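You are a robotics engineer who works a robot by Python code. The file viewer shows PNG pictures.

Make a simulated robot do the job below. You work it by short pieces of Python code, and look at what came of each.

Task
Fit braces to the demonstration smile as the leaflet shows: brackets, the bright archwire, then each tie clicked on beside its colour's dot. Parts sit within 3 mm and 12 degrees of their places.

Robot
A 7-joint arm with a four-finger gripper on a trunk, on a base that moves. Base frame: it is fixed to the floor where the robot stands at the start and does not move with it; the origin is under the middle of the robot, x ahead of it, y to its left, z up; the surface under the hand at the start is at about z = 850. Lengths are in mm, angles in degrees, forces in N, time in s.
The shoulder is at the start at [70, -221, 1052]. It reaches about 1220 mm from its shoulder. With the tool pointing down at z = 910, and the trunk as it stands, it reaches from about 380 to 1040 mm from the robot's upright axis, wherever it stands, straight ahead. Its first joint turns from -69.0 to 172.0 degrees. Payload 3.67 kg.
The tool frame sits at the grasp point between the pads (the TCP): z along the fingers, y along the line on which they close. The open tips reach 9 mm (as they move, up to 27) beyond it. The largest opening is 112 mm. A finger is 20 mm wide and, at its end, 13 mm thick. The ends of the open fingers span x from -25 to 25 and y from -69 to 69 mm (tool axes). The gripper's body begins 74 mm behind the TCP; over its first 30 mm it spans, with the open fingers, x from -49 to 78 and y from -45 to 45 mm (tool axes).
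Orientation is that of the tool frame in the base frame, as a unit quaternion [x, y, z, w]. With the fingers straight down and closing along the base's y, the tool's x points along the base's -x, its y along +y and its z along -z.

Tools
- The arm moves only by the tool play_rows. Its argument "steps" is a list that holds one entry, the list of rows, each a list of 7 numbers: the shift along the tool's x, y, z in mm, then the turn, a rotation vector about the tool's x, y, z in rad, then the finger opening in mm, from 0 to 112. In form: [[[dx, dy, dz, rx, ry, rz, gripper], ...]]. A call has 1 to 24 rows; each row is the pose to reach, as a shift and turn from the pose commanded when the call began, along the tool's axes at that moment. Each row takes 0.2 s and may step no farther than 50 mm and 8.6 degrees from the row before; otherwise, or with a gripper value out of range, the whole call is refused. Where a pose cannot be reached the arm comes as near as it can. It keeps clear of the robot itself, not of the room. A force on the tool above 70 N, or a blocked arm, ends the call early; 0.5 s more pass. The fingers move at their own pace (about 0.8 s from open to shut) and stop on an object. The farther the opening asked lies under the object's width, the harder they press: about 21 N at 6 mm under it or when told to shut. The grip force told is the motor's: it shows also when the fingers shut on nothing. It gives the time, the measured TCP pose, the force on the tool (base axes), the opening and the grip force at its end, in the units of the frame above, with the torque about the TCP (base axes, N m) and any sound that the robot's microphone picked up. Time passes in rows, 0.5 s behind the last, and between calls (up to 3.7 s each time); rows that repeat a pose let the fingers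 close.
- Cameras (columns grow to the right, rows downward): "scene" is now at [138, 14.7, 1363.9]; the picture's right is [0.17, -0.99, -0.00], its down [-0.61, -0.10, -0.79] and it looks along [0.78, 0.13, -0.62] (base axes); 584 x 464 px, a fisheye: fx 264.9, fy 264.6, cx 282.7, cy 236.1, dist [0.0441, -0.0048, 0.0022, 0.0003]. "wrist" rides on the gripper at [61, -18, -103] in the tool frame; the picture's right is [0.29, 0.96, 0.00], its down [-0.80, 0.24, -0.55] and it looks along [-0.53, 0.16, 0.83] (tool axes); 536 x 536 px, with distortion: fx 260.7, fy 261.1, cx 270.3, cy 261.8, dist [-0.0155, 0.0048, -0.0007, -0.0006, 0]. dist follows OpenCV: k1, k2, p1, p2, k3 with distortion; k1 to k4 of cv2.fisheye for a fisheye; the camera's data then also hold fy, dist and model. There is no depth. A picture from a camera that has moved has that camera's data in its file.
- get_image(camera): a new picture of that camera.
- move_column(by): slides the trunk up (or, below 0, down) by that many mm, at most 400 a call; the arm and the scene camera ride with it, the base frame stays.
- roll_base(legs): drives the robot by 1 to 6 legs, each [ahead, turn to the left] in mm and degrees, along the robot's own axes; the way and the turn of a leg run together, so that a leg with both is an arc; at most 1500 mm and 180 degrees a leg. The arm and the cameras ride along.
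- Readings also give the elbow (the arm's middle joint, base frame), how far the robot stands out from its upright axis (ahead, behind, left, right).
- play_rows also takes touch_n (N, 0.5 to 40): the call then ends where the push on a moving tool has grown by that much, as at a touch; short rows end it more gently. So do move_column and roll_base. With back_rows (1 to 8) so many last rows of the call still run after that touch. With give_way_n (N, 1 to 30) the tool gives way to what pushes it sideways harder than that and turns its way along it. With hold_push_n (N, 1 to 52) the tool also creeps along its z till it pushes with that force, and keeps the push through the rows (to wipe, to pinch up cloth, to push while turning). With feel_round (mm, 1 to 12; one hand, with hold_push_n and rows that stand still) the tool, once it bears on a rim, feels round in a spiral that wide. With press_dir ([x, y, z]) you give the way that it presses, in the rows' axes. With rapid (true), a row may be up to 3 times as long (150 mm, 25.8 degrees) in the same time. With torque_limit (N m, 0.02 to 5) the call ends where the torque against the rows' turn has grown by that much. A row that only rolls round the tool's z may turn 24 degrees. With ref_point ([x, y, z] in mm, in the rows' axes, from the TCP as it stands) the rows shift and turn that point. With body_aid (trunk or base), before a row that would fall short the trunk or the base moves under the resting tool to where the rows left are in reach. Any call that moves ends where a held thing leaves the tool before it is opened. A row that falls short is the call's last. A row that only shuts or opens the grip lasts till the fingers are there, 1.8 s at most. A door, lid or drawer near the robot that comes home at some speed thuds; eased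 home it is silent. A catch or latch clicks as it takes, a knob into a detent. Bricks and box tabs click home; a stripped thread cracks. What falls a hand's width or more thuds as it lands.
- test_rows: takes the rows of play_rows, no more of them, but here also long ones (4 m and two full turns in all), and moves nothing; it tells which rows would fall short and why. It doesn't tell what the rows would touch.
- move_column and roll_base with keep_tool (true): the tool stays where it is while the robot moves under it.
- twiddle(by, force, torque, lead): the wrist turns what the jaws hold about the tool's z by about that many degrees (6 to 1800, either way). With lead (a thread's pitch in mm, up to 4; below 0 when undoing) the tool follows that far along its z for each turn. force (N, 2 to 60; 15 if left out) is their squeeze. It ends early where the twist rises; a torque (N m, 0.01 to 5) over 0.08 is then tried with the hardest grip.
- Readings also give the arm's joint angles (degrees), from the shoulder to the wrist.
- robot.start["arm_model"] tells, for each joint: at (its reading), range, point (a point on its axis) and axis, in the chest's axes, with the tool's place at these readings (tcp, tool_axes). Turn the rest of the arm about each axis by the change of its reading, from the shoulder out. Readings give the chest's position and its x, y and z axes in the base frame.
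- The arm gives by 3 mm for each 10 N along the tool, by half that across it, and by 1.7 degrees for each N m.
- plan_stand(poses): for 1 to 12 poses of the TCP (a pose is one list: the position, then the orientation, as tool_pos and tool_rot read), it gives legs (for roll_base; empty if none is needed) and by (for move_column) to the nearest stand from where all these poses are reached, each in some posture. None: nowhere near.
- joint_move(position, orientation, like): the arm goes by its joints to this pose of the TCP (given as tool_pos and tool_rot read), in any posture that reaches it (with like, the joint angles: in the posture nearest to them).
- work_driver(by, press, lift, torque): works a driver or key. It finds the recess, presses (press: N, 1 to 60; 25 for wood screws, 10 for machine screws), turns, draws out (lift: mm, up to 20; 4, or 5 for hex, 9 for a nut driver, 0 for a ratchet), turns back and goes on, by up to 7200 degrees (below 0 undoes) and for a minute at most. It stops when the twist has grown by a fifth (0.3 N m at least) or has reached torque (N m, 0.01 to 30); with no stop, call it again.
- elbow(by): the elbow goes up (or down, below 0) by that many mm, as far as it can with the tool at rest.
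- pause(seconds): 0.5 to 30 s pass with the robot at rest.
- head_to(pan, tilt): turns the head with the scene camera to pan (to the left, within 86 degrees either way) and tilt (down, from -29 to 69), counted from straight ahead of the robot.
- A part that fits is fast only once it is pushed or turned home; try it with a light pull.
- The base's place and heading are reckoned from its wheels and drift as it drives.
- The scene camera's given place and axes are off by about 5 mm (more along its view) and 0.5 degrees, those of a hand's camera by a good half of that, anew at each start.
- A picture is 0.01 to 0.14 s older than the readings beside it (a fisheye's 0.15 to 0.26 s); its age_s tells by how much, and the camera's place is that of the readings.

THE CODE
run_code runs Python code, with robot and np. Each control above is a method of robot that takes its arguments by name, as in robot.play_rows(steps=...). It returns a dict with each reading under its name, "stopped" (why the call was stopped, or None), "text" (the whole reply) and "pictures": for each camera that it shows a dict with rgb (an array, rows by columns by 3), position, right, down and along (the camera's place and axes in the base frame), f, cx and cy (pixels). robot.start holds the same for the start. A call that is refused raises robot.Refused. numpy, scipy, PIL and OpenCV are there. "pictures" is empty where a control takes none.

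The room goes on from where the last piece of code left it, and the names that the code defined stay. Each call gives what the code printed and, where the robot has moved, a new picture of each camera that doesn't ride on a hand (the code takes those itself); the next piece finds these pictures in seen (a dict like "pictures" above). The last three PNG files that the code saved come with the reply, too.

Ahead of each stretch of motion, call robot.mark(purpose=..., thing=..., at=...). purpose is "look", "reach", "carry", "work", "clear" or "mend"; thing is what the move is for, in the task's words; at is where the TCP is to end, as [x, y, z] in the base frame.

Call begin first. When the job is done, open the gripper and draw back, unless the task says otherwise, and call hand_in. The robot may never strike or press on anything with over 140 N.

Request:
begin()

```text
The code runs in /workdir/runs/start0.
clock: 0.0
tool_pos: [693.4, -245.9, 1157.6]
tool_rot: [-0.001, 1.0, 0.0, 0.0]
contact_force: [0.4, -0.3, 0.4]
ft_torque: [0.0, -0.03, -0.01]
opening: 111.7
grip_force: 0.1
joint angles: [165.0, 3.5, 0.8, 99.4, -4.0, -65.6, 1.5]
elbow: [239.2, -254.7, 1544.1]
trunk travel left (down, up): [-500.0, 340.0]
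robot x, y, heading: [2.8, -2.0, 0.1]
stands out: [742.0, 280.0, 300.0, 323.0]
chest position: [0.6, -0.8, 1051.7]
chest axes: [[1.0, 0.0, -0.0001], [0.0, 1.0, 0.0003], [0.0001, -0.0003, 1.0]]
head pan, tilt: [9.8, 38.1]
at 0 s; pictures: scene
```

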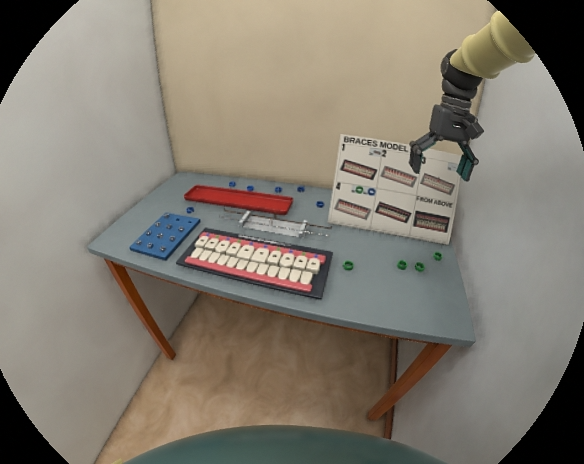

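```python
import cv2, json
from PIL import Image
print(robot.start.keys())
print({k:v for k,v in robot.start.items() if k not in ('pictures','text')})
r=robot.get_image(camera='scene')
p=r['pictures']['scene']
print({k:v for k,v in p.items() if k!='rgb'})
def save(img,name,box=None,s=3):
    if box: img=img[box[1]:box[3],box[0]:box[2]]
    Image.fromarray(cv2.resize(np.asarray(img),None,fx=s,fy=s,interpolation=cv2.INTER_CUBIC)).save(name)
save(p['rgb'],'a.png',(110,160,350,310),5)
save(p['rgb'],'b.png',(310,120,480,290),6)
w=robot.get_image(camera='wrist')['pictures']['wrist']
print({k:v for k,v in w.items() if k!='rgb'})
save(w['rgb'],'c.png',None,2)
S0=p;W0=w
```

```text
dict_keys(['stopped', 'text', 'clock', 'tool_pos', 'tool_rot', 'contact_force', 'ft_torque', 'opening', 'grip_force', 'joint angles', 'elbow', 'trunk travel left (down, up)', 'robot x, y, heading', 'stands out', 'chest position', 'chest axes', 'head pan, tilt', 'pictures', 'arm_model'])
{'stopped': None, 'clock': 0.0, 'tool_pos': [693.4, -245.9, 1157.6], 'tool_rot': [-0.001, 1.0, 0.0, 0.0], 'contact_force': [0.4, -0.3, 0.4], 'ft_torque': [0.0, -0.03, -0.01], 'opening': 111.7, 'grip_force': 0.1, 'joint angles': [165.0, 3.5, 0.8, 99.4, -4.0, -65.6, 1.5], 'elbow': [239.2, -254.7, 1544.1], 'trunk travel left (down, up)': [-500.0, 340.0], 'robot x, y, heading': [2.8, -2.0, 0.1], 'stands out': [742.0, 280.0, 300.0, 323.0], 'chest position': [0.6, -0.8, 1051.7], 'chest axes': [[1.0, 0.0, -0.0001], [0.0, 1.0, 0.0003], [0.0001, -0.0003, 1.0]], 'head pan, tilt': [9.8, 38.1], 'arm_model': {'at': [164.98, 3.55, 0.76, 99.43, -3.98, -65.62, 1.46], 'range': [[-66.0, 170.0], [-23.0, 147.0], [-147.0, 147.0], [2.0, 144.0], [-164.0, 164.0], [-115.0, 115.0], [-172.0, 172.0]], 'point': [[69.8, -135.9, 0.1], [69.8, -221.2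, 0.2], [110.2, -230.8, 150.6], [239.6, -252.7, 492.0], [394.6, -251.3, 461.9], [691.8, -243.8, 327.2], [691.8, -243.8, 272.2]], 'axis': [[0.0, -1.0, 0.0003], [0.9659, -0.0001, -0.259], [0.2585, -0.0616, 0.964], [0.0033, 0.998, 0.0629], [0.9106, 0.023, -0.4126], [0.0254, -0.9997, 0.0003], [0.0002, -0.0003, -1.0]], 'slides': [False, False, False, False, False, False, False], 'tcp': [691.8, -243.9, 105.7], 'tool_axes': [[-1.0, 0.0, -0.0002], [0.0, 1.0, -0.0003], [0.0002, -0.0003, -1.0]]}}
{'position': array([ 138. ,   14.7, 1363.9]), 'right': array([ 1.701e-01, -9.854e-01, -3.000e-04]), 'down': array([-0.6081, -0.1047, -0.787 ]), 'along': array([ 0.7754,  0.1341, -0.617 ]), 'f': 264.9, 'cx': 282.7, 'cy': 236.1, 'fy': 264.6, 'dist': array([ 0.0441, -0.0048,  0.0022,  0.0003]), 'model': 'fisheye', 'age_s': 0.199}
{'position': array([ 631.1, -262.3, 1262. ]), 'right': array([-2.887e-01,  9.574e-01, -5.000e-04]), 'down': array([0.7967, 0.2406, 0.5544]), 'along': array([ 0.5309,  0.1598, -0.8322]), 'f': 260.7, 'cx': 270.3, 'cy': 261.8, 'fy': 261.1, 'dist': array([-0.0155,  0.0048, -0.0007, -0.0006,  0.    ]), 'model': 'radial', 'age_s': 0.024}
at 0 s; pictures: a.png, b.png, c.png
```

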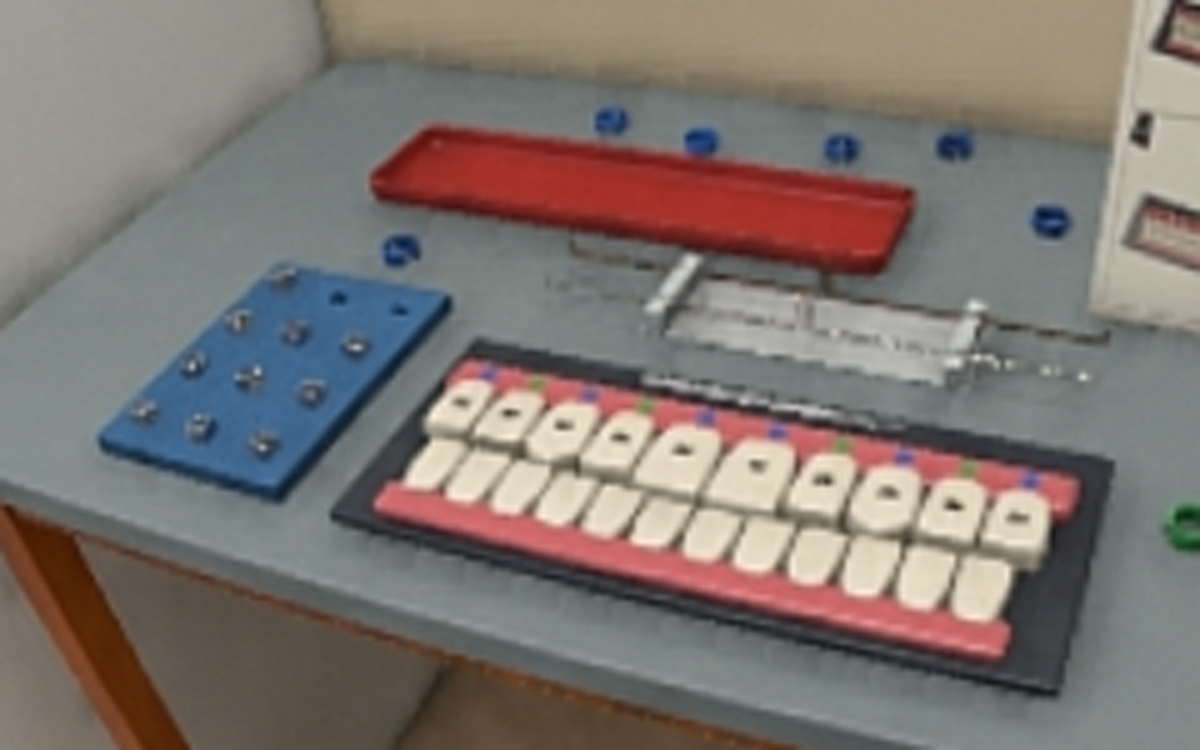

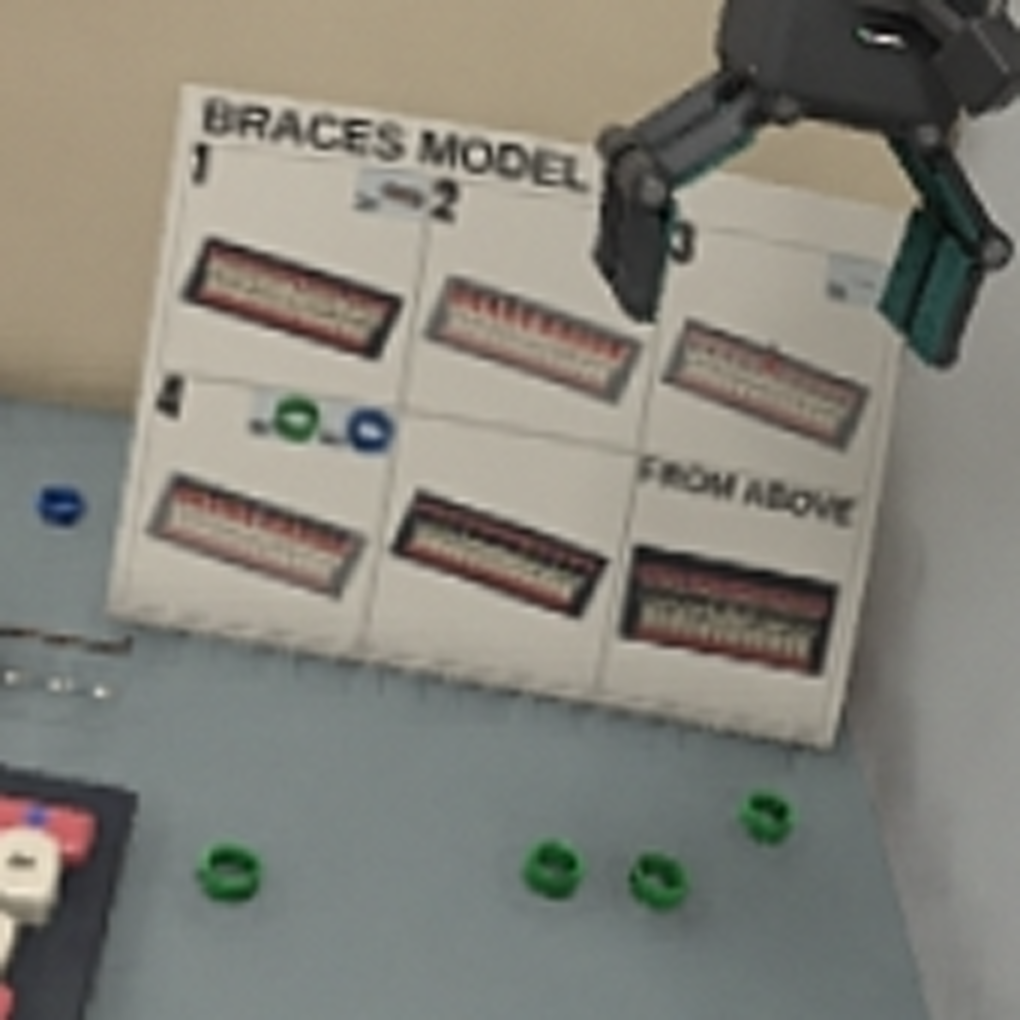

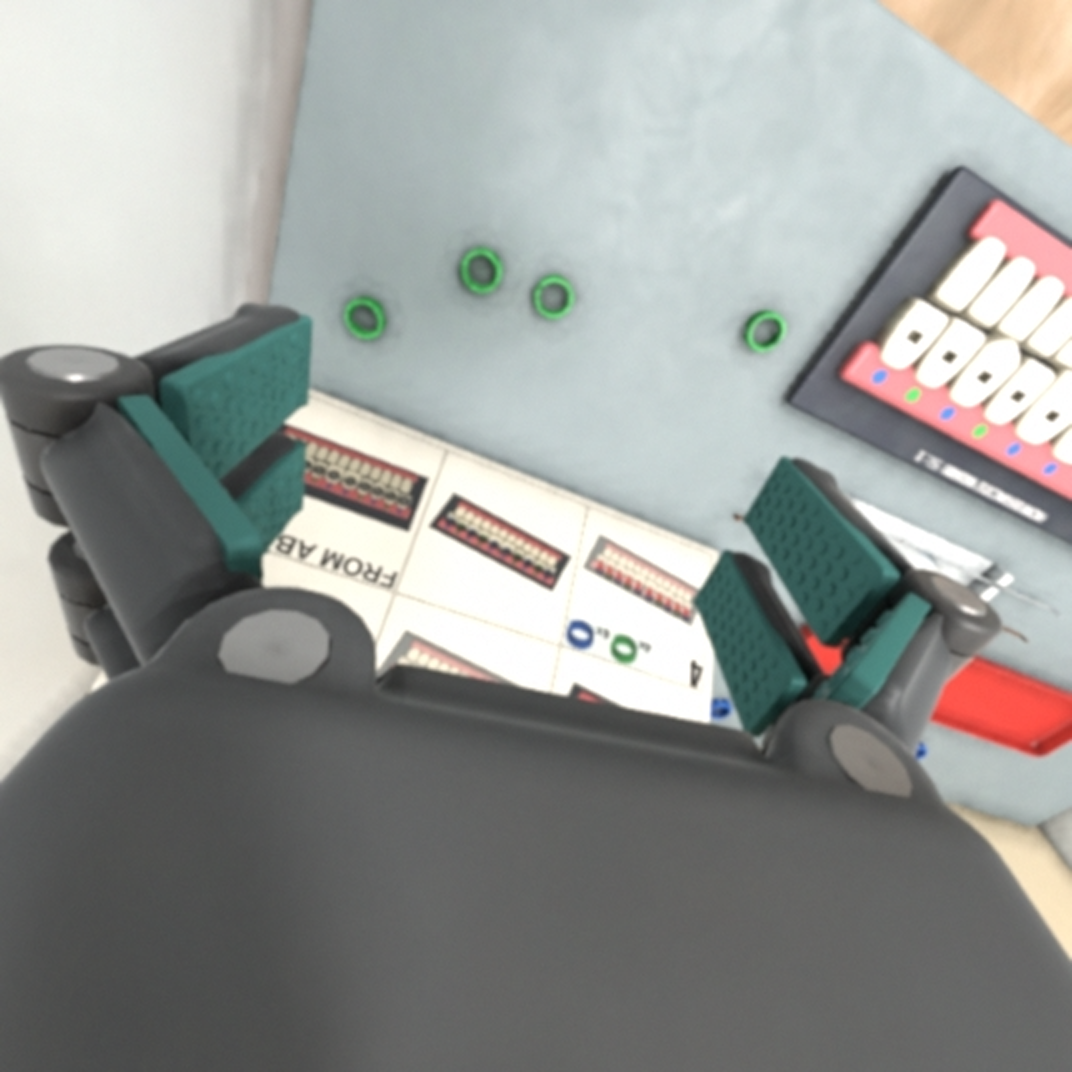

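```python
from scipy.spatial.transform import Rotation as Rot
def camR(c): 
    M=np.array([c['right'],c['down'],c['along']],float)
    u,s,vt=np.linalg.svd(M); return u@vt
def camK(c): return np.array([[c['f'],0,c['cx']],[0,c.get('fy',c['f']),c['cy']],[0,0,1.]])
def proj(c,P):
    P=np.asarray(P,float); sh=P.shape[:-1]
    Q=(P.reshape(-1,3)-c['position'])@camR(c).T
    d=c['dist']
    if c['model']=='fisheye':
        r=np.hypot(Q[:,0],Q[:,1])+1e-9; th=np.arctan2(r,Q[:,2])
        td=th*(1+d[0]*th**2+d[1]*th**4+d[2]*th**6+d[3]*th**8)
        x=td*Q[:,0]/r;y=td*Q[:,1]/r
    else:
        z=np.where(Q[:,2]>1e-3,Q[:,2],1e-3)
        a=Q[:,0]/z;b=Q[:,1]/z;r2=a*a+b*b
        k=1+d[0]*r2+d[1]*r2**2+d[4]*r2**3
        x=a*k+2*d[2]*a*b+d[3]*(r2+2*a*a); y=b*k+d[2]*(r2+2*b*b)+2*d[3]*a*b
    return np.stack([c['f']*x+c['cx'],c['fy']*y+c['cy']],-1).reshape(*sh,2)
def ray(c,uv):
    uv=np.asarray(uv,float).reshape(-1,1,2)
    if c['model']=='fisheye': n=cv2.fisheye.undistortPoints(uv,camK(c),np.array(c['dist'],float))
    else: n=cv2.undistortPoints(uv,camK(c),np.array(c['dist'],float))
    n=n.reshape(-1,2); d=np.c_[n,np.ones(len(n))]@camR(c)
    return d/np.linalg.norm(d,axis=1,keepdims=True)
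def onz(c,uv,z):
    d=ray(c,uv); t=(z-c['position'][2])/d[:,2]
    return c['position']+d*t[:,None]
def tri(obs):
    A=np.zeros((3,3));b=np.zeros(3)
    for c,uv in obs:
        d=ray(c,uv)[0];M=np.eye(3)-np.outer(d,d);A+=M;b+=M@c['position']
    P=np.linalg.solve(A,b)
    return P,[np.round(proj(c,P)-np.array(uv),1) for c,uv in obs]
def top(c,x0,x1,y0,y1,z,s=2,grid=50,name=None):
    xs=np.arange(x1,x0,-1/s);ys=np.arange(y1,y0,-1/s)
    X,Y=np.meshgrid(xs,ys,indexing='ij')
    uv=proj(c,np.stack([X,Y,np.full_like(X,z)],-1)).astype(np.float32)
    im=cv2.remap(c['rgb'],uv[...,0],uv[...,1],cv2.INTER_CUBIC)
    if grid:
        for x in np.arange(np.ceil(x0/grid)*grid,x1,grid):
            v=int(round((x1-x)*s)); cv2.line(im,(0,v),(14,v),(255,255,0),1); cv2.putText(im,'%d'%x,(16,v+4),0,0.45,(255,255,0),1)
            for y in np.arange(np.ceil(y0/grid)*grid,y1,grid):
                cv2.drawMarker(im,(int(round((y1-y)*s)),v),(255,255,0),cv2.MARKER_CROSS,5,1)
        for y in np.arange(np.ceil(y0/grid)*grid,y1,grid):
            u=int(round((y1-y)*s)); cv2.line(im,(u,0),(u,10),(255,255,0),1); cv2.putText(im,'%d'%y,(u-14,24),0,0.45,(255,255,0),1)
    if name: Image.fromarray(im).save(name)
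    return im
np.set_printoptions(precision=2,suppress=True,linewidth=160)
for a,b in [((348.2,265.4),(382.5,165.5)),((402,264.7),(276,148.3)),((419.5,266.5),(240.3,135)),((437.6,256),(182,158.5)),((322,298),(481,83)),((332.6,252.2),(394,200))]:
    print(tri([(S0,a),(W0,b)]))
top(S0,350,1000,-400,700,850,1.3,50,'a.png');
top(W0,350,1000,-400,400,850,1.6,50,'b.png');
```

```text
(array([673.68, -75.22, 859.97]), [array([-0.2, -0.2]), array([-0.3, -0.4])])
(array([ 697.06, -234.4 ,  861.37]), [array([-0.2, -0.1]), array([-0.3, -0.3])])
(array([ 694.4 , -287.6 ,  863.47]), [array([-0.3, -0.1]), array([-0.5, -0.5])])
(array([ 748.78, -361.77,  864.73]), [array([-0.3, -0.1]), array([-0.7, -0.6])])
(array([546.44,  -9.39, 863.73]), [array([-0.4, -0.4]), array([-0.6, -1. ])])
(array([715.73, -30.92, 864.16]), [array([0.2, 0.2]), array([0.2, 0.4])])
at 0 s; pictures: a.png, b.png
```

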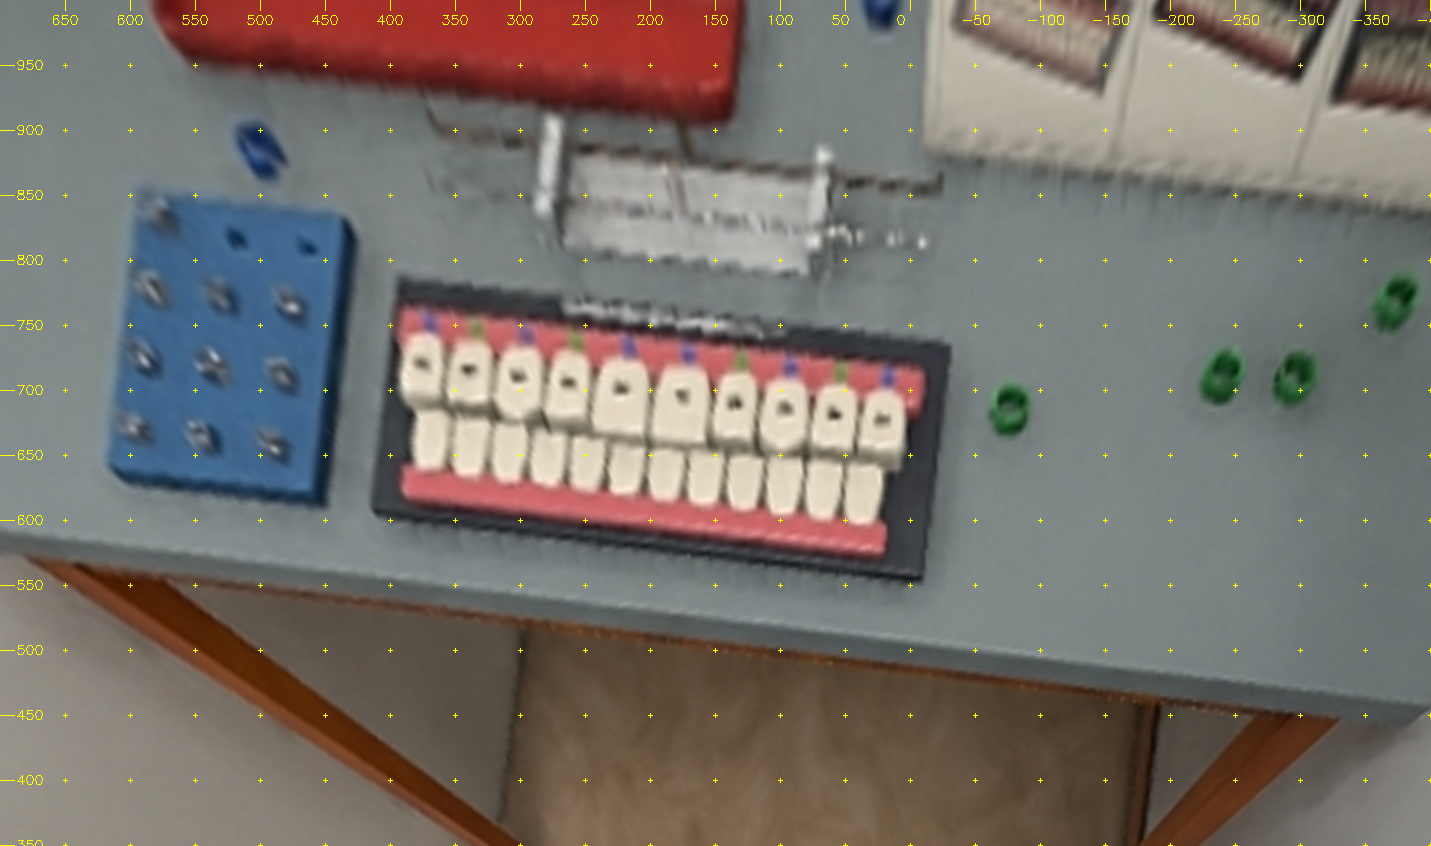

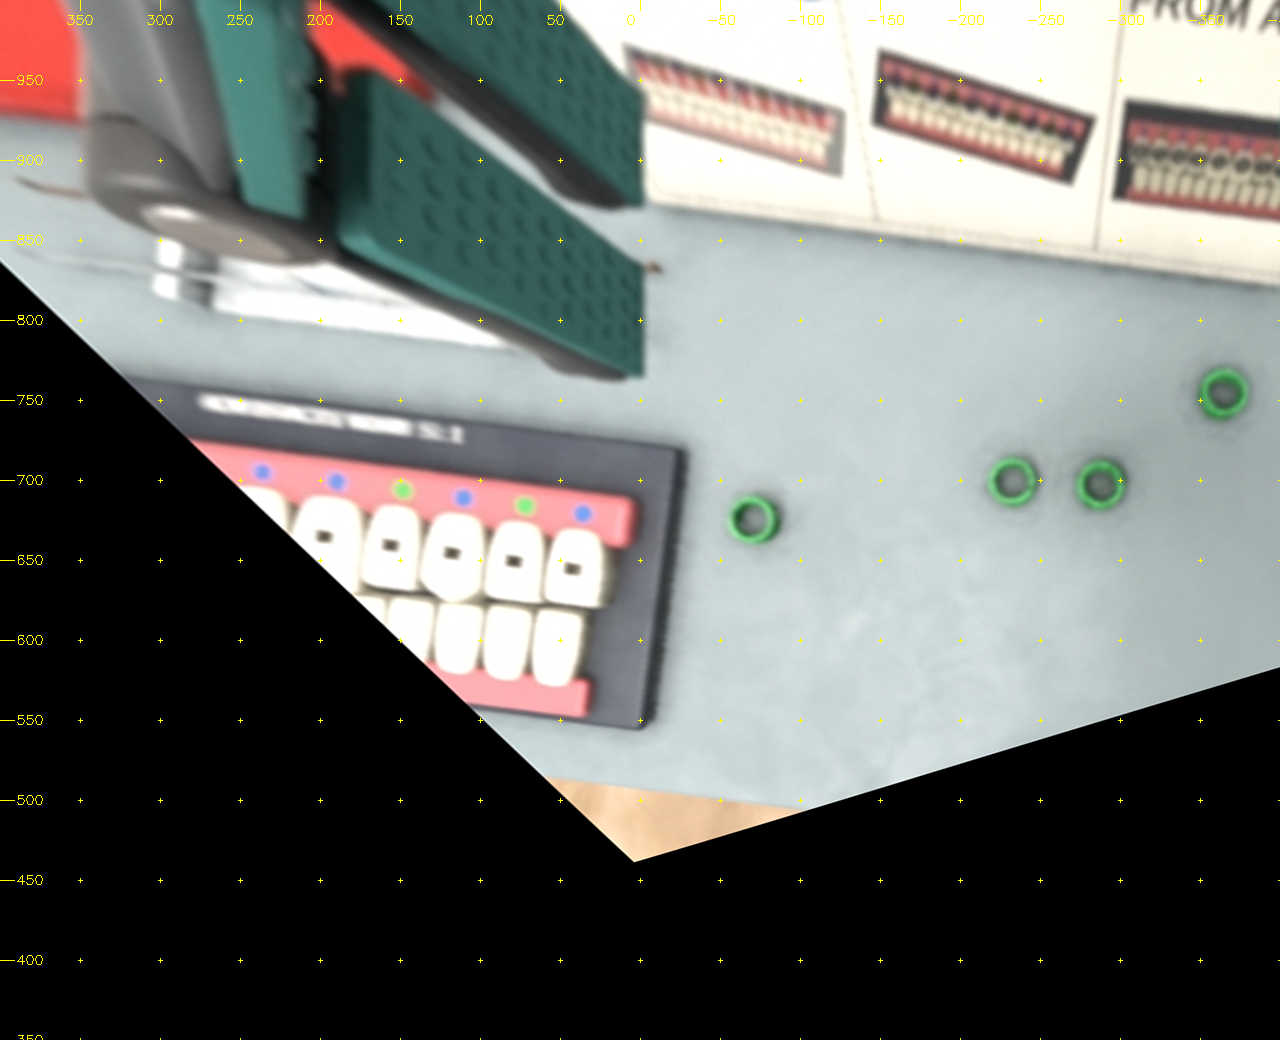

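```python
for a,b in [((359.3,190),(312,324.5)),((371.5,191.7),(290,317)),((310+172/6,120+397/6),(347.5,336.5)),((310+585/6,120+617/6),(227,246.5)),((310+392/6,120+552/6),(285,283))]:
    print(tri([(S0,a),(W0,b)]))
print('leaf bottom',onz(S0,[(327.5,222),(449,244.5)],850))
bl=[(110+u/5,160+v/5) for u,v in [(611,121),(701,141),(841,149),(954,146),(1050,220),(401,249)]]
print('blue',onz(S0,bl,858))
br=[(110+u/5,160+v/5) for u,v in [(283,277),(237,320),(294,331),(355,345),(192,364),(250,377),(311,392),(144,411),(200,426),(262,443)]]
print('br',onz(S0,br,872))
print('table',onz(S0,[(89,246),(178,172),(476,340),(455,250)],850))
save(S0['rgb'],'a.png',(320,125,470,250),8)
save(W0['rgb'][::-1,::-1],'b.png',(160,160,420,340),5)
q=[0,1,0,0]
poses=[list(p)+q for p in [(810,560,880),(640,570,880),(660,30,890),(750,-360,860),(1100,420,860),(1120,130,860)]]
print(robot.plan_stand(poses=poses)['text'])
```

```text
(array([ 918.51, -104.26,  966.39]), [array([0.2, 0.3]), array([0.3, 0.7])])
(array([ 911.63, -144.39,  968.2 ]), [array([0.3, 0.5]), array([0.5, 1.1])])
(array([927.82, -36.04, 967.38]), [array([0.2, 0.4]), array([0.4, 0.9])])
(array([ 848.85, -268.5 ,  907.22]), [array([-0.2, -0.2]), array([-0.4, -0.4])])
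(array([ 884.53, -161.65,  913.85]), [array([-0.5, -0.8]), array([-0.9, -1.6])])
leaf bottom [[ 886.54  -10.76  850.  ]
 [ 834.17 -439.13  850.  ]]
blue [[1090.16  397.13  858.  ]
 [1065.08  310.09  858.  ]
 [1069.11  194.02  858.  ]
 [1090.23  104.8   858.  ]
 [ 987.42   21.26  858.  ]
 [ 871.52  489.6   858.  ]]
br [[804.07 550.94 872.  ]
 [749.61 557.64 872.  ]
 [744.46 507.09 872.  ]
 [736.93 454.99 872.  ]
 [698.17 563.09 872.  ]
 [692.68 512.01 872.  ]
 [685.89 460.97 872.  ]
 [647.05 569.17 872.  ]
 [641.15 519.68 872.  ]
 [634.49 468.34 872.  ]]
table [[ 611.38  792.7   850.  ]
 [1208.06  731.61  850.  ]
 [ 460.27 -405.59  850.  ]
 [ 807.28 -453.58  850.  ]]
legs: [[0.0, 56.3], [540.8, 0.0], [0.0, -56.3]]
by: -100.0
at 0 s; pictures: scene, a.png, b.png
```

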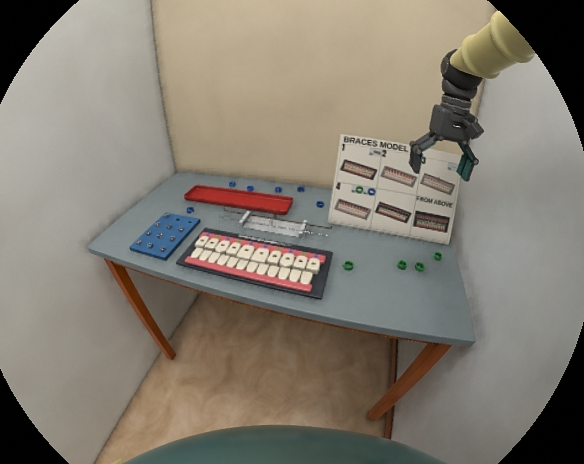

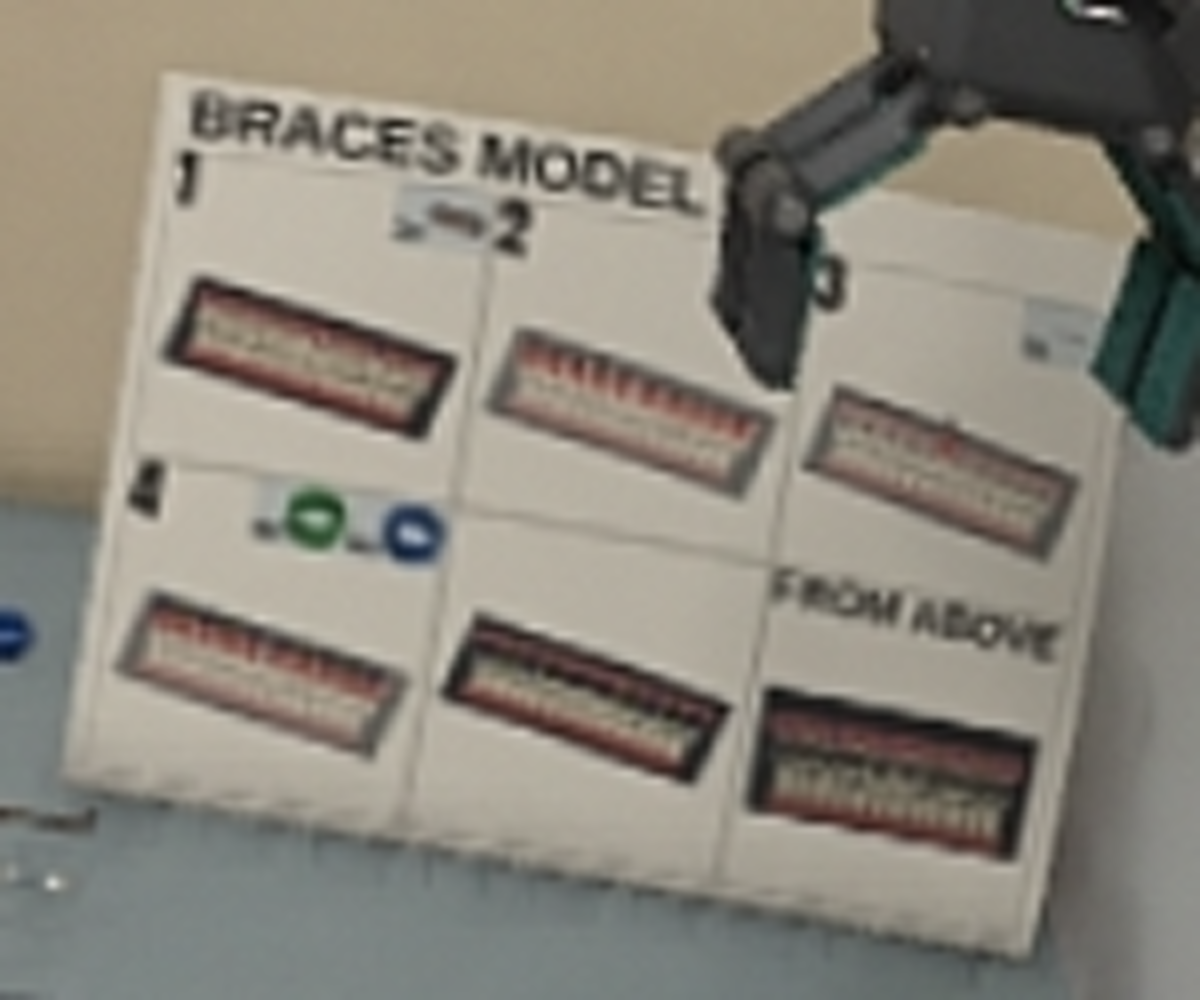

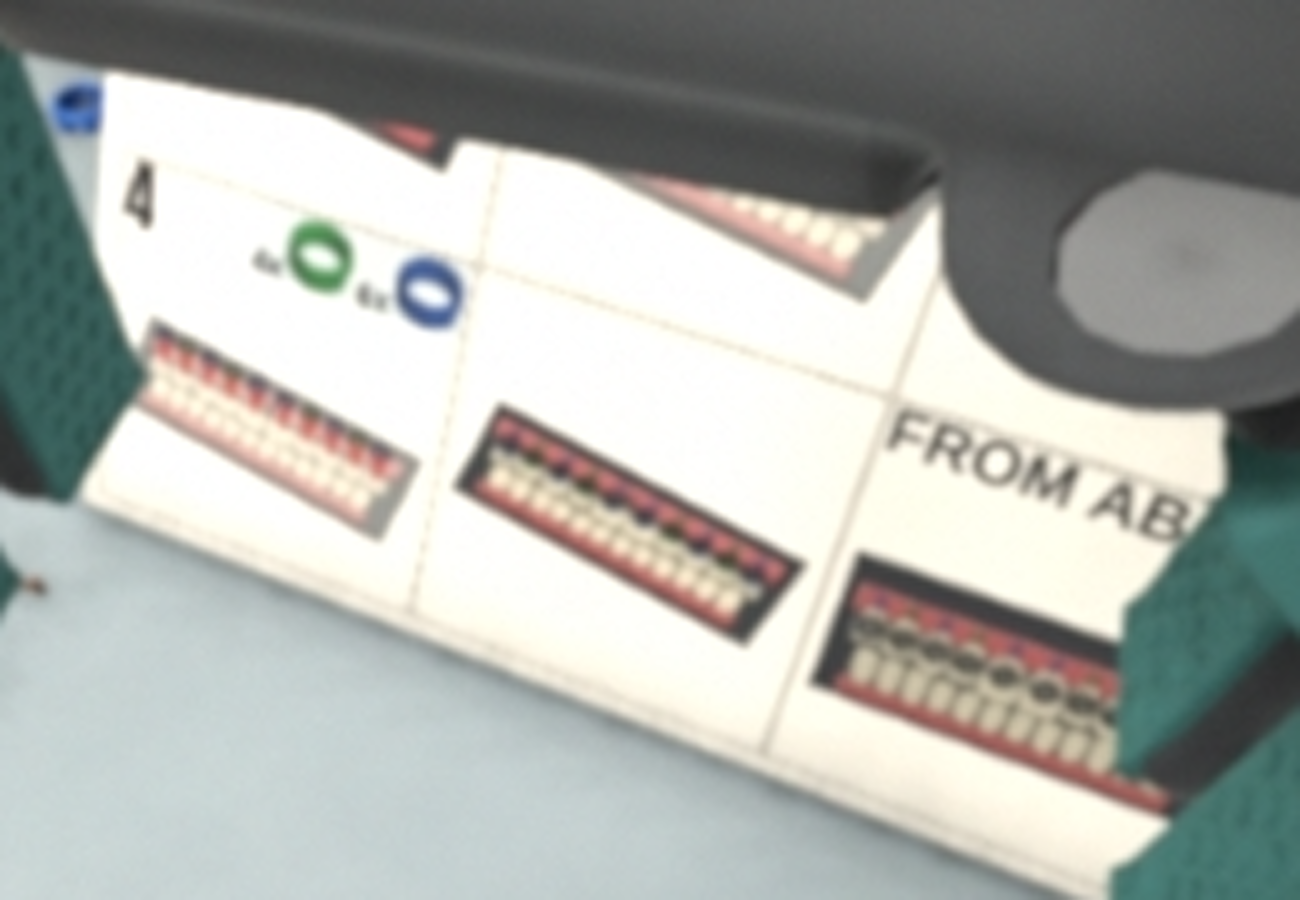

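```python
from scipy.spatial.transform import Slerp
LOG=[]
ST={'r':robot.start}
def cur():
    r=ST['r']; return np.array(r['tool_pos'],float),Rot.from_quat(r['tool_rot'])
R0=Rot.from_quat([0,1,0,0])
def down(yaw=0,tilt=0):
    # yaw about base z; tilt>0 leans the fingers away from the camera side
    return Rot.from_euler('z',yaw,degrees=True)*Rot.from_euler('y',-tilt,degrees=True)*R0
p0,r0=cur()
r0=R0
CM_t=r0.inv().apply(W0['position']-p0); CM_R=camR(W0)@r0.as_matrix()
print(CM_t,CM_R)
def simcam(p,r):
    c=dict(W0); M=CM_R@r.as_matrix().T
    c['position']=np.array(p)+r.apply(CM_t); c['right'],c['down'],c['along']=M; return c
LP=np.array([[918.51,-104.26,966.39],[911.63,-144.39,968.2],[927.82,-36.04,967.38],[848.85,-268.5,907.22],[884.53,-161.65,913.85]])
ex=np.array([0.125,0.992,0]); 
up=np.array([0.992*np.cos(np.radians(66)),-0.125*np.cos(np.radians(66)),np.sin(np.radians(66))]); nL=np.cross(ex,up)
print(nL,(LP-LP.mean(0))@nL)
def onplane(c,uv,P,n):
    d=ray(c,uv); t=((P-c['position'])@n)/(d@n); return c['position']+d*t[:,None]
cor=onplane(S0,[(340.5,134),(327.5,222),(449,244.5),(461,155)],LP.mean(0),nL);print(cor)
pan=onplane(S0,[(359,169),(399,176),(437,184),(353,209),(393,212),(431,222),(413,155),(452,166)],LP.mean(0),nL);print(pan)
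ims=[]
for p,t in [((835,-270,1040),55),((820,-270,1060),55),((845,-270,1060),65),((830,-290,1020),65)]:
    c=simcam(p,down(-7,t)); im=W0['rgb'].copy()
    print((np.array(p)-LP.mean(0))@nL)
    for i,u in enumerate(proj(c,pan)): cv2.putText(im,str(i+1),(int(u[0]),int(u[1])),0,0.8,(255,0,0),2)
    cv2.polylines(im,[proj(c,cor).astype(np.int32)],True,(0,0,255),2)
    ims.append(im)
Image.fromarray(np.vstack([np.hstack(ims[:2]),np.hstack(ims[2:])])).save('a.png')
```

```text
[  62.3  -16.4 -104.4] [[ 0.29  0.96  0.  ]
 [-0.8   0.24 -0.55]
 [-0.53  0.16  0.83]]
[ 0.91 -0.11 -0.41] [  5.07   2.68   5.31 -15.25   2.19]
[[ 994.52  -26.51 1126.43]
 [ 875.82  -10.4   857.36]
 [ 823.08 -431.9   858.18]
 [ 945.58 -426.41 1129.65]]
[[ 943.01  -95.12 1030.9 ]
 [ 926.45 -225.69 1030.65]
 [ 909.69 -354.48 1029.45]
 [ 889.55  -89.49  910.17]
 [ 878.58 -220.95  922.63]
 [ 858.43 -353.34  914.91]
 [ 952.34 -264.21 1099.17]
 [ 931.85 -398.73 1091.29]]
-81.61697537620154
-103.34273474551952
-80.68680739598301
-75.73209424240626
at 0 s; pictures: a.png
```

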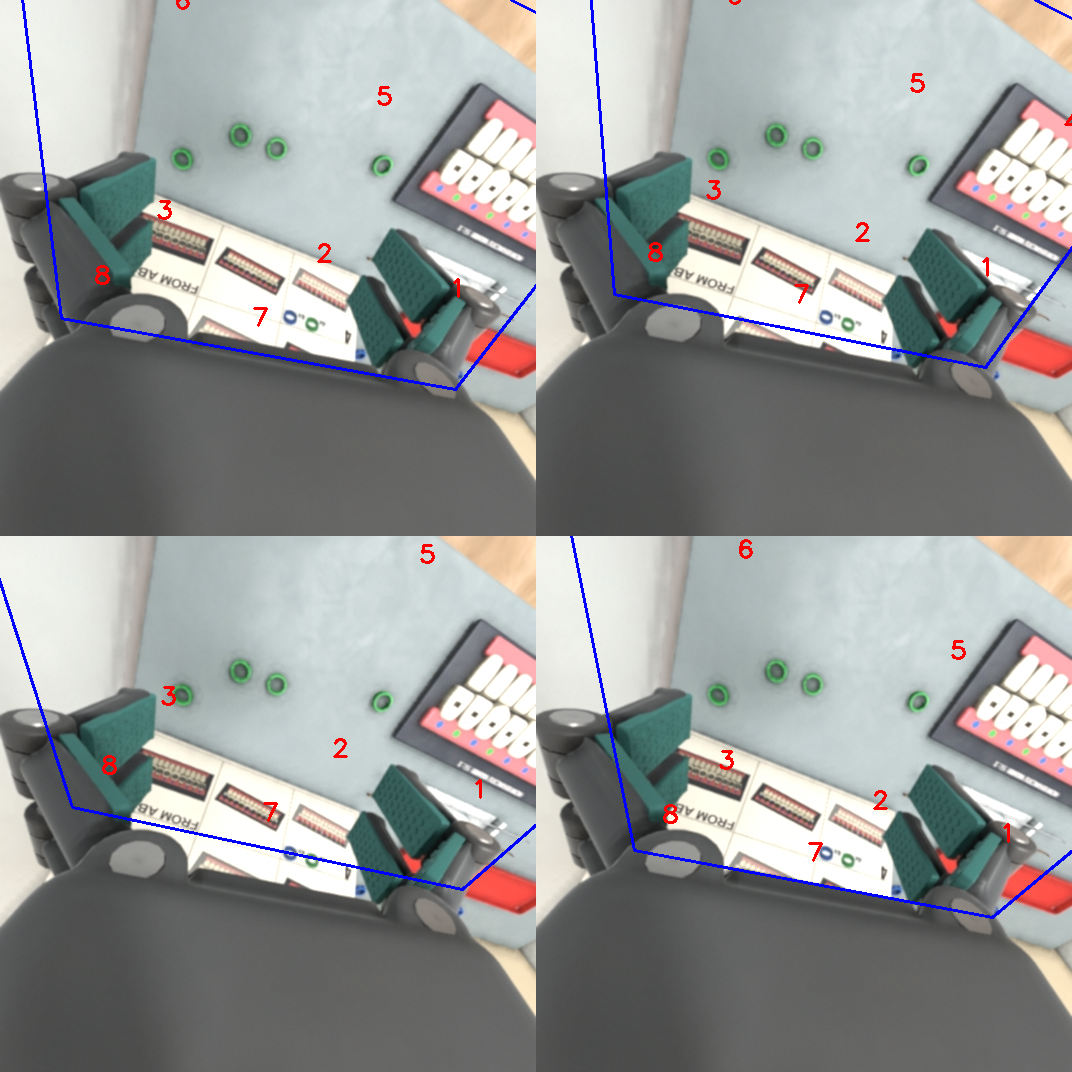

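```python
def rep(r,full=False):
    ST['r']=r; LOG.append({k:v for k,v in r.items() if k!='pictures'})
    if full: print(r['text']); return r
    extra={k:v for k,v in r.items() if k not in robot.start and k not in('pictures','text')}
    print('t',r['clock'],'p',r['tool_pos'],'F',r['contact_force'],'T',r['ft_torque'],'open',r['opening'],'grip',r['grip_force'],'stop',r['stopped'],extra if extra else '')
    return r
def rows_for(poses,p0,r0):
    rows=[]
    for p,r,g in poses:
        rows.append([float(v) for v in np.r_[r0.inv().apply(np.array(p)-p0),(r0.inv()*r).as_rotvec(),g]])
    return rows
def path(wps,p0,r0,g0,v=40,w=7.0,nmin=2,blend=0.0):
    # wps: list of (p,r,g); eased sampling along the polyline, corners rounded
    P=[np.array(p0,float)]+[np.array(a[0],float) for a in wps]; Rs=[r0]+[a[1] for a in wps]; G=[g0]+[a[2] for a in wps]
    L=[max(np.linalg.norm(P[i+1]-P[i])/v,np.degrees((Rs[i].inv()*Rs[i+1]).magnitude())/w,1e-3) for i in range(len(wps))]
    S=np.r_[0,np.cumsum(L)]; T=S[-1]
    n=max(nmin,int(np.ceil(T+1.5)) if T>1 else nmin)
    sp=np.ones(n); 
    if n>=4: sp[0]=0.5;sp[-1]=0.35;sp[-2]=0.75
    elif n>=2: sp[-1]=0.6
    s=np.cumsum(sp)/sp.sum()*T; s[-1]=T
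    sl=Slerp(S,Rot.concatenate(Rs)); P=np.array(P)
    out=[]
    for a in s:
        out.append((np.array([np.interp(a,S,P[:,k]) for k in range(3)]),sl(min(a,T)),float(np.interp(a,S,G))))
    return out
GR={'g':112.0}
def go(wps,v=40,w=7.0,nmin=2,hold=0,test=False,full=False,gnow=None,**kw):
    p0,r0=cur()
    wps=[(a[0],a[1] if len(a)>1 and a[1] is not None else r0,a[2] if len(a)>2 else GR['g']) for a in wps]
    ps=path(wps,p0,r0,GR['g'] if gnow is None else gnow,v,w,nmin); ps+= [ps[-1]]*hold
    rows=rows_for(ps,p0,r0)
    if test:
        print(len(rows),robot.test_rows(steps=[rows[:24]])['text']); return
    assert len(rows)<=24,len(rows)
    r=robot.play_rows(steps=[rows],**kw); GR['g']=wps[-1][2]
    return rep(r,full)
PICS=[]
def wp():
    r=robot.get_image(camera='wrist'); c=r['pictures']['wrist']; c=dict(c); c['tp']=np.array(ST['r']['tool_pos']); c['tr']=np.array(ST['r']['tool_rot']); c['open']=ST['r']['opening']; PICS.append(c); return c
go([((830,-305,1022),down(-7,55))],test=True)
robot.mark(purpose='look',thing='leaflet',at=[830,-305,1022])
go([((830,-305,1022),down(-7,55))],full=True)
W1=wp()
save(W1['rgb'][::-1,::-1],'a.png',(0,180,536,536),3)
```

```text
10 every row is in reach
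clock: 2.6
tool_pos: [828.5, -306.5, 1022.3]
tool_rot: [0.055, 0.885, -0.03, 0.461]
contact_force: [0.5, -0.6, 0.5]
ft_torque: [0.0, -0.03, 0.0]
opening: 111.7
grip_force: 0.0
joint angles: [154.2, 0.1, -7.2, 116.4, -4.0, 17.2, 6.6]
elbow: [329.9, -227.5, 1502.6]
joints allow a turn about the tool's z of: [270.0, -70.0]
trunk travel left (down, up): [-500.0, 340.0]
robot x, y, heading: [2.8, -2.0, 0.1]
stands out: [859.0, 280.0, 300.0, 381.0]
chest position: [0.4, -0.8, 1051.7]
chest axes: [[1.0, 0.0, 0.0], [0.0, 1.0, 0.0003], [0.0, -0.0003, 1.0]]
head pan, tilt: [9.8, 38.1]
at 3 s; pictures: scene, a.png
```

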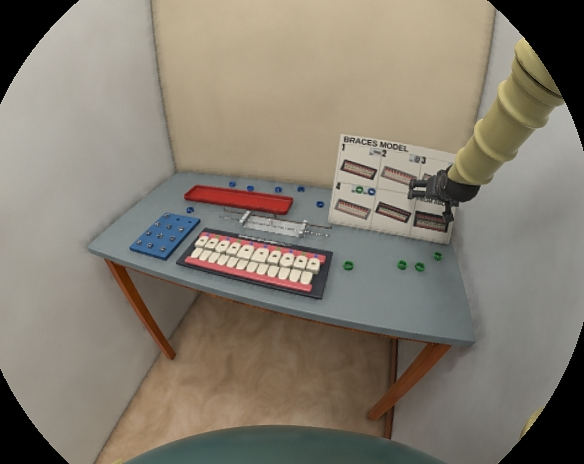

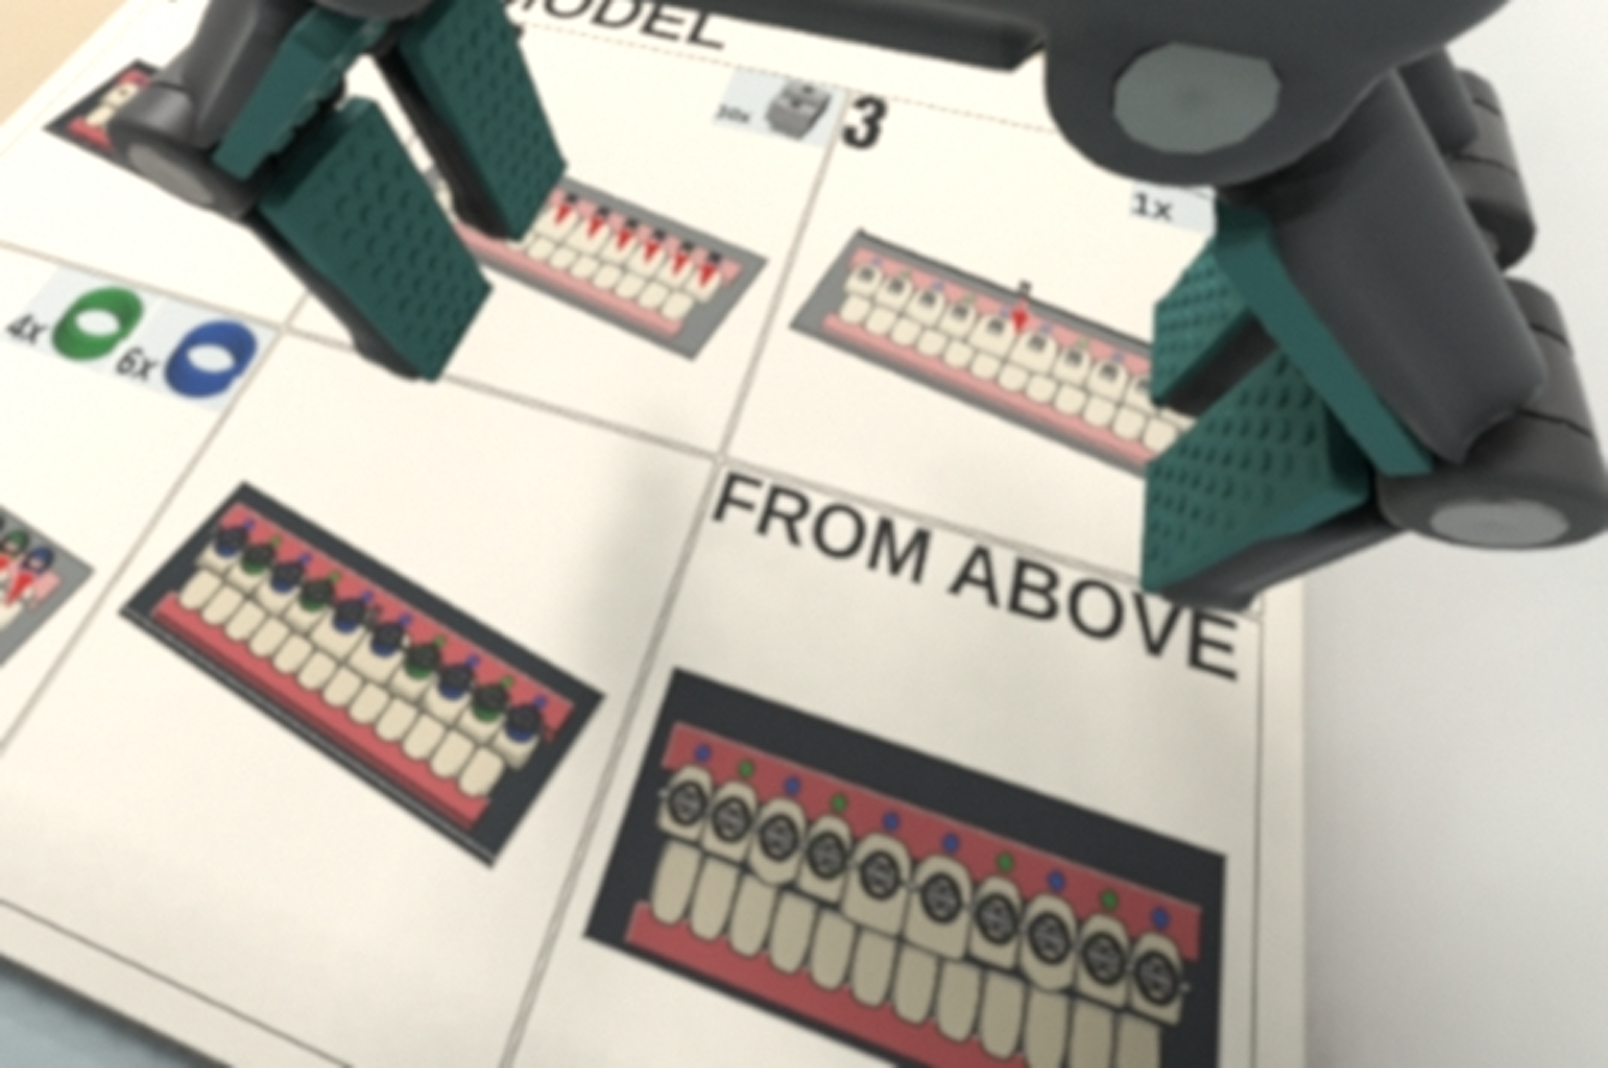

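```python
ims=[wp()['rgb'].astype(float) for i in range(5)]
av=np.mean(ims,0)
def sharp(av,s=1.2,k=1.5): return np.clip(av+k*(av-cv2.GaussianBlur(av,(0,0),s)),0,255).astype(np.uint8)
f=sharp(av)[::-1,::-1]
save(f,'a.png',(170,190,400,330),6)
save(f,'b.png',(185,390,420,536),6)
save(f,'c.png',(30,330,210,475),7)
for c in PICS: print(c['position'],c['along'])
r=robot.get_image(camera='wrist'); print(r['text'])
```

```text
[ 708.7 -308.2 1031.9] [ 1.    0.04 -0.04]
[ 708.7 -308.2 1031.9] [ 1.    0.04 -0.04]
[ 708.7 -308.2 1031.9] [ 1.    0.04 -0.04]
[ 708.7 -308.2 1031.9] [ 1.    0.04 -0.04]
[ 708.7 -308.2 1031.9] [ 1.    0.04 -0.04]
[ 708.7 -308.2 1031.9] [ 1.    0.04 -0.04]
taken
at 3 s; pictures: a.png, b.png, c.png
```

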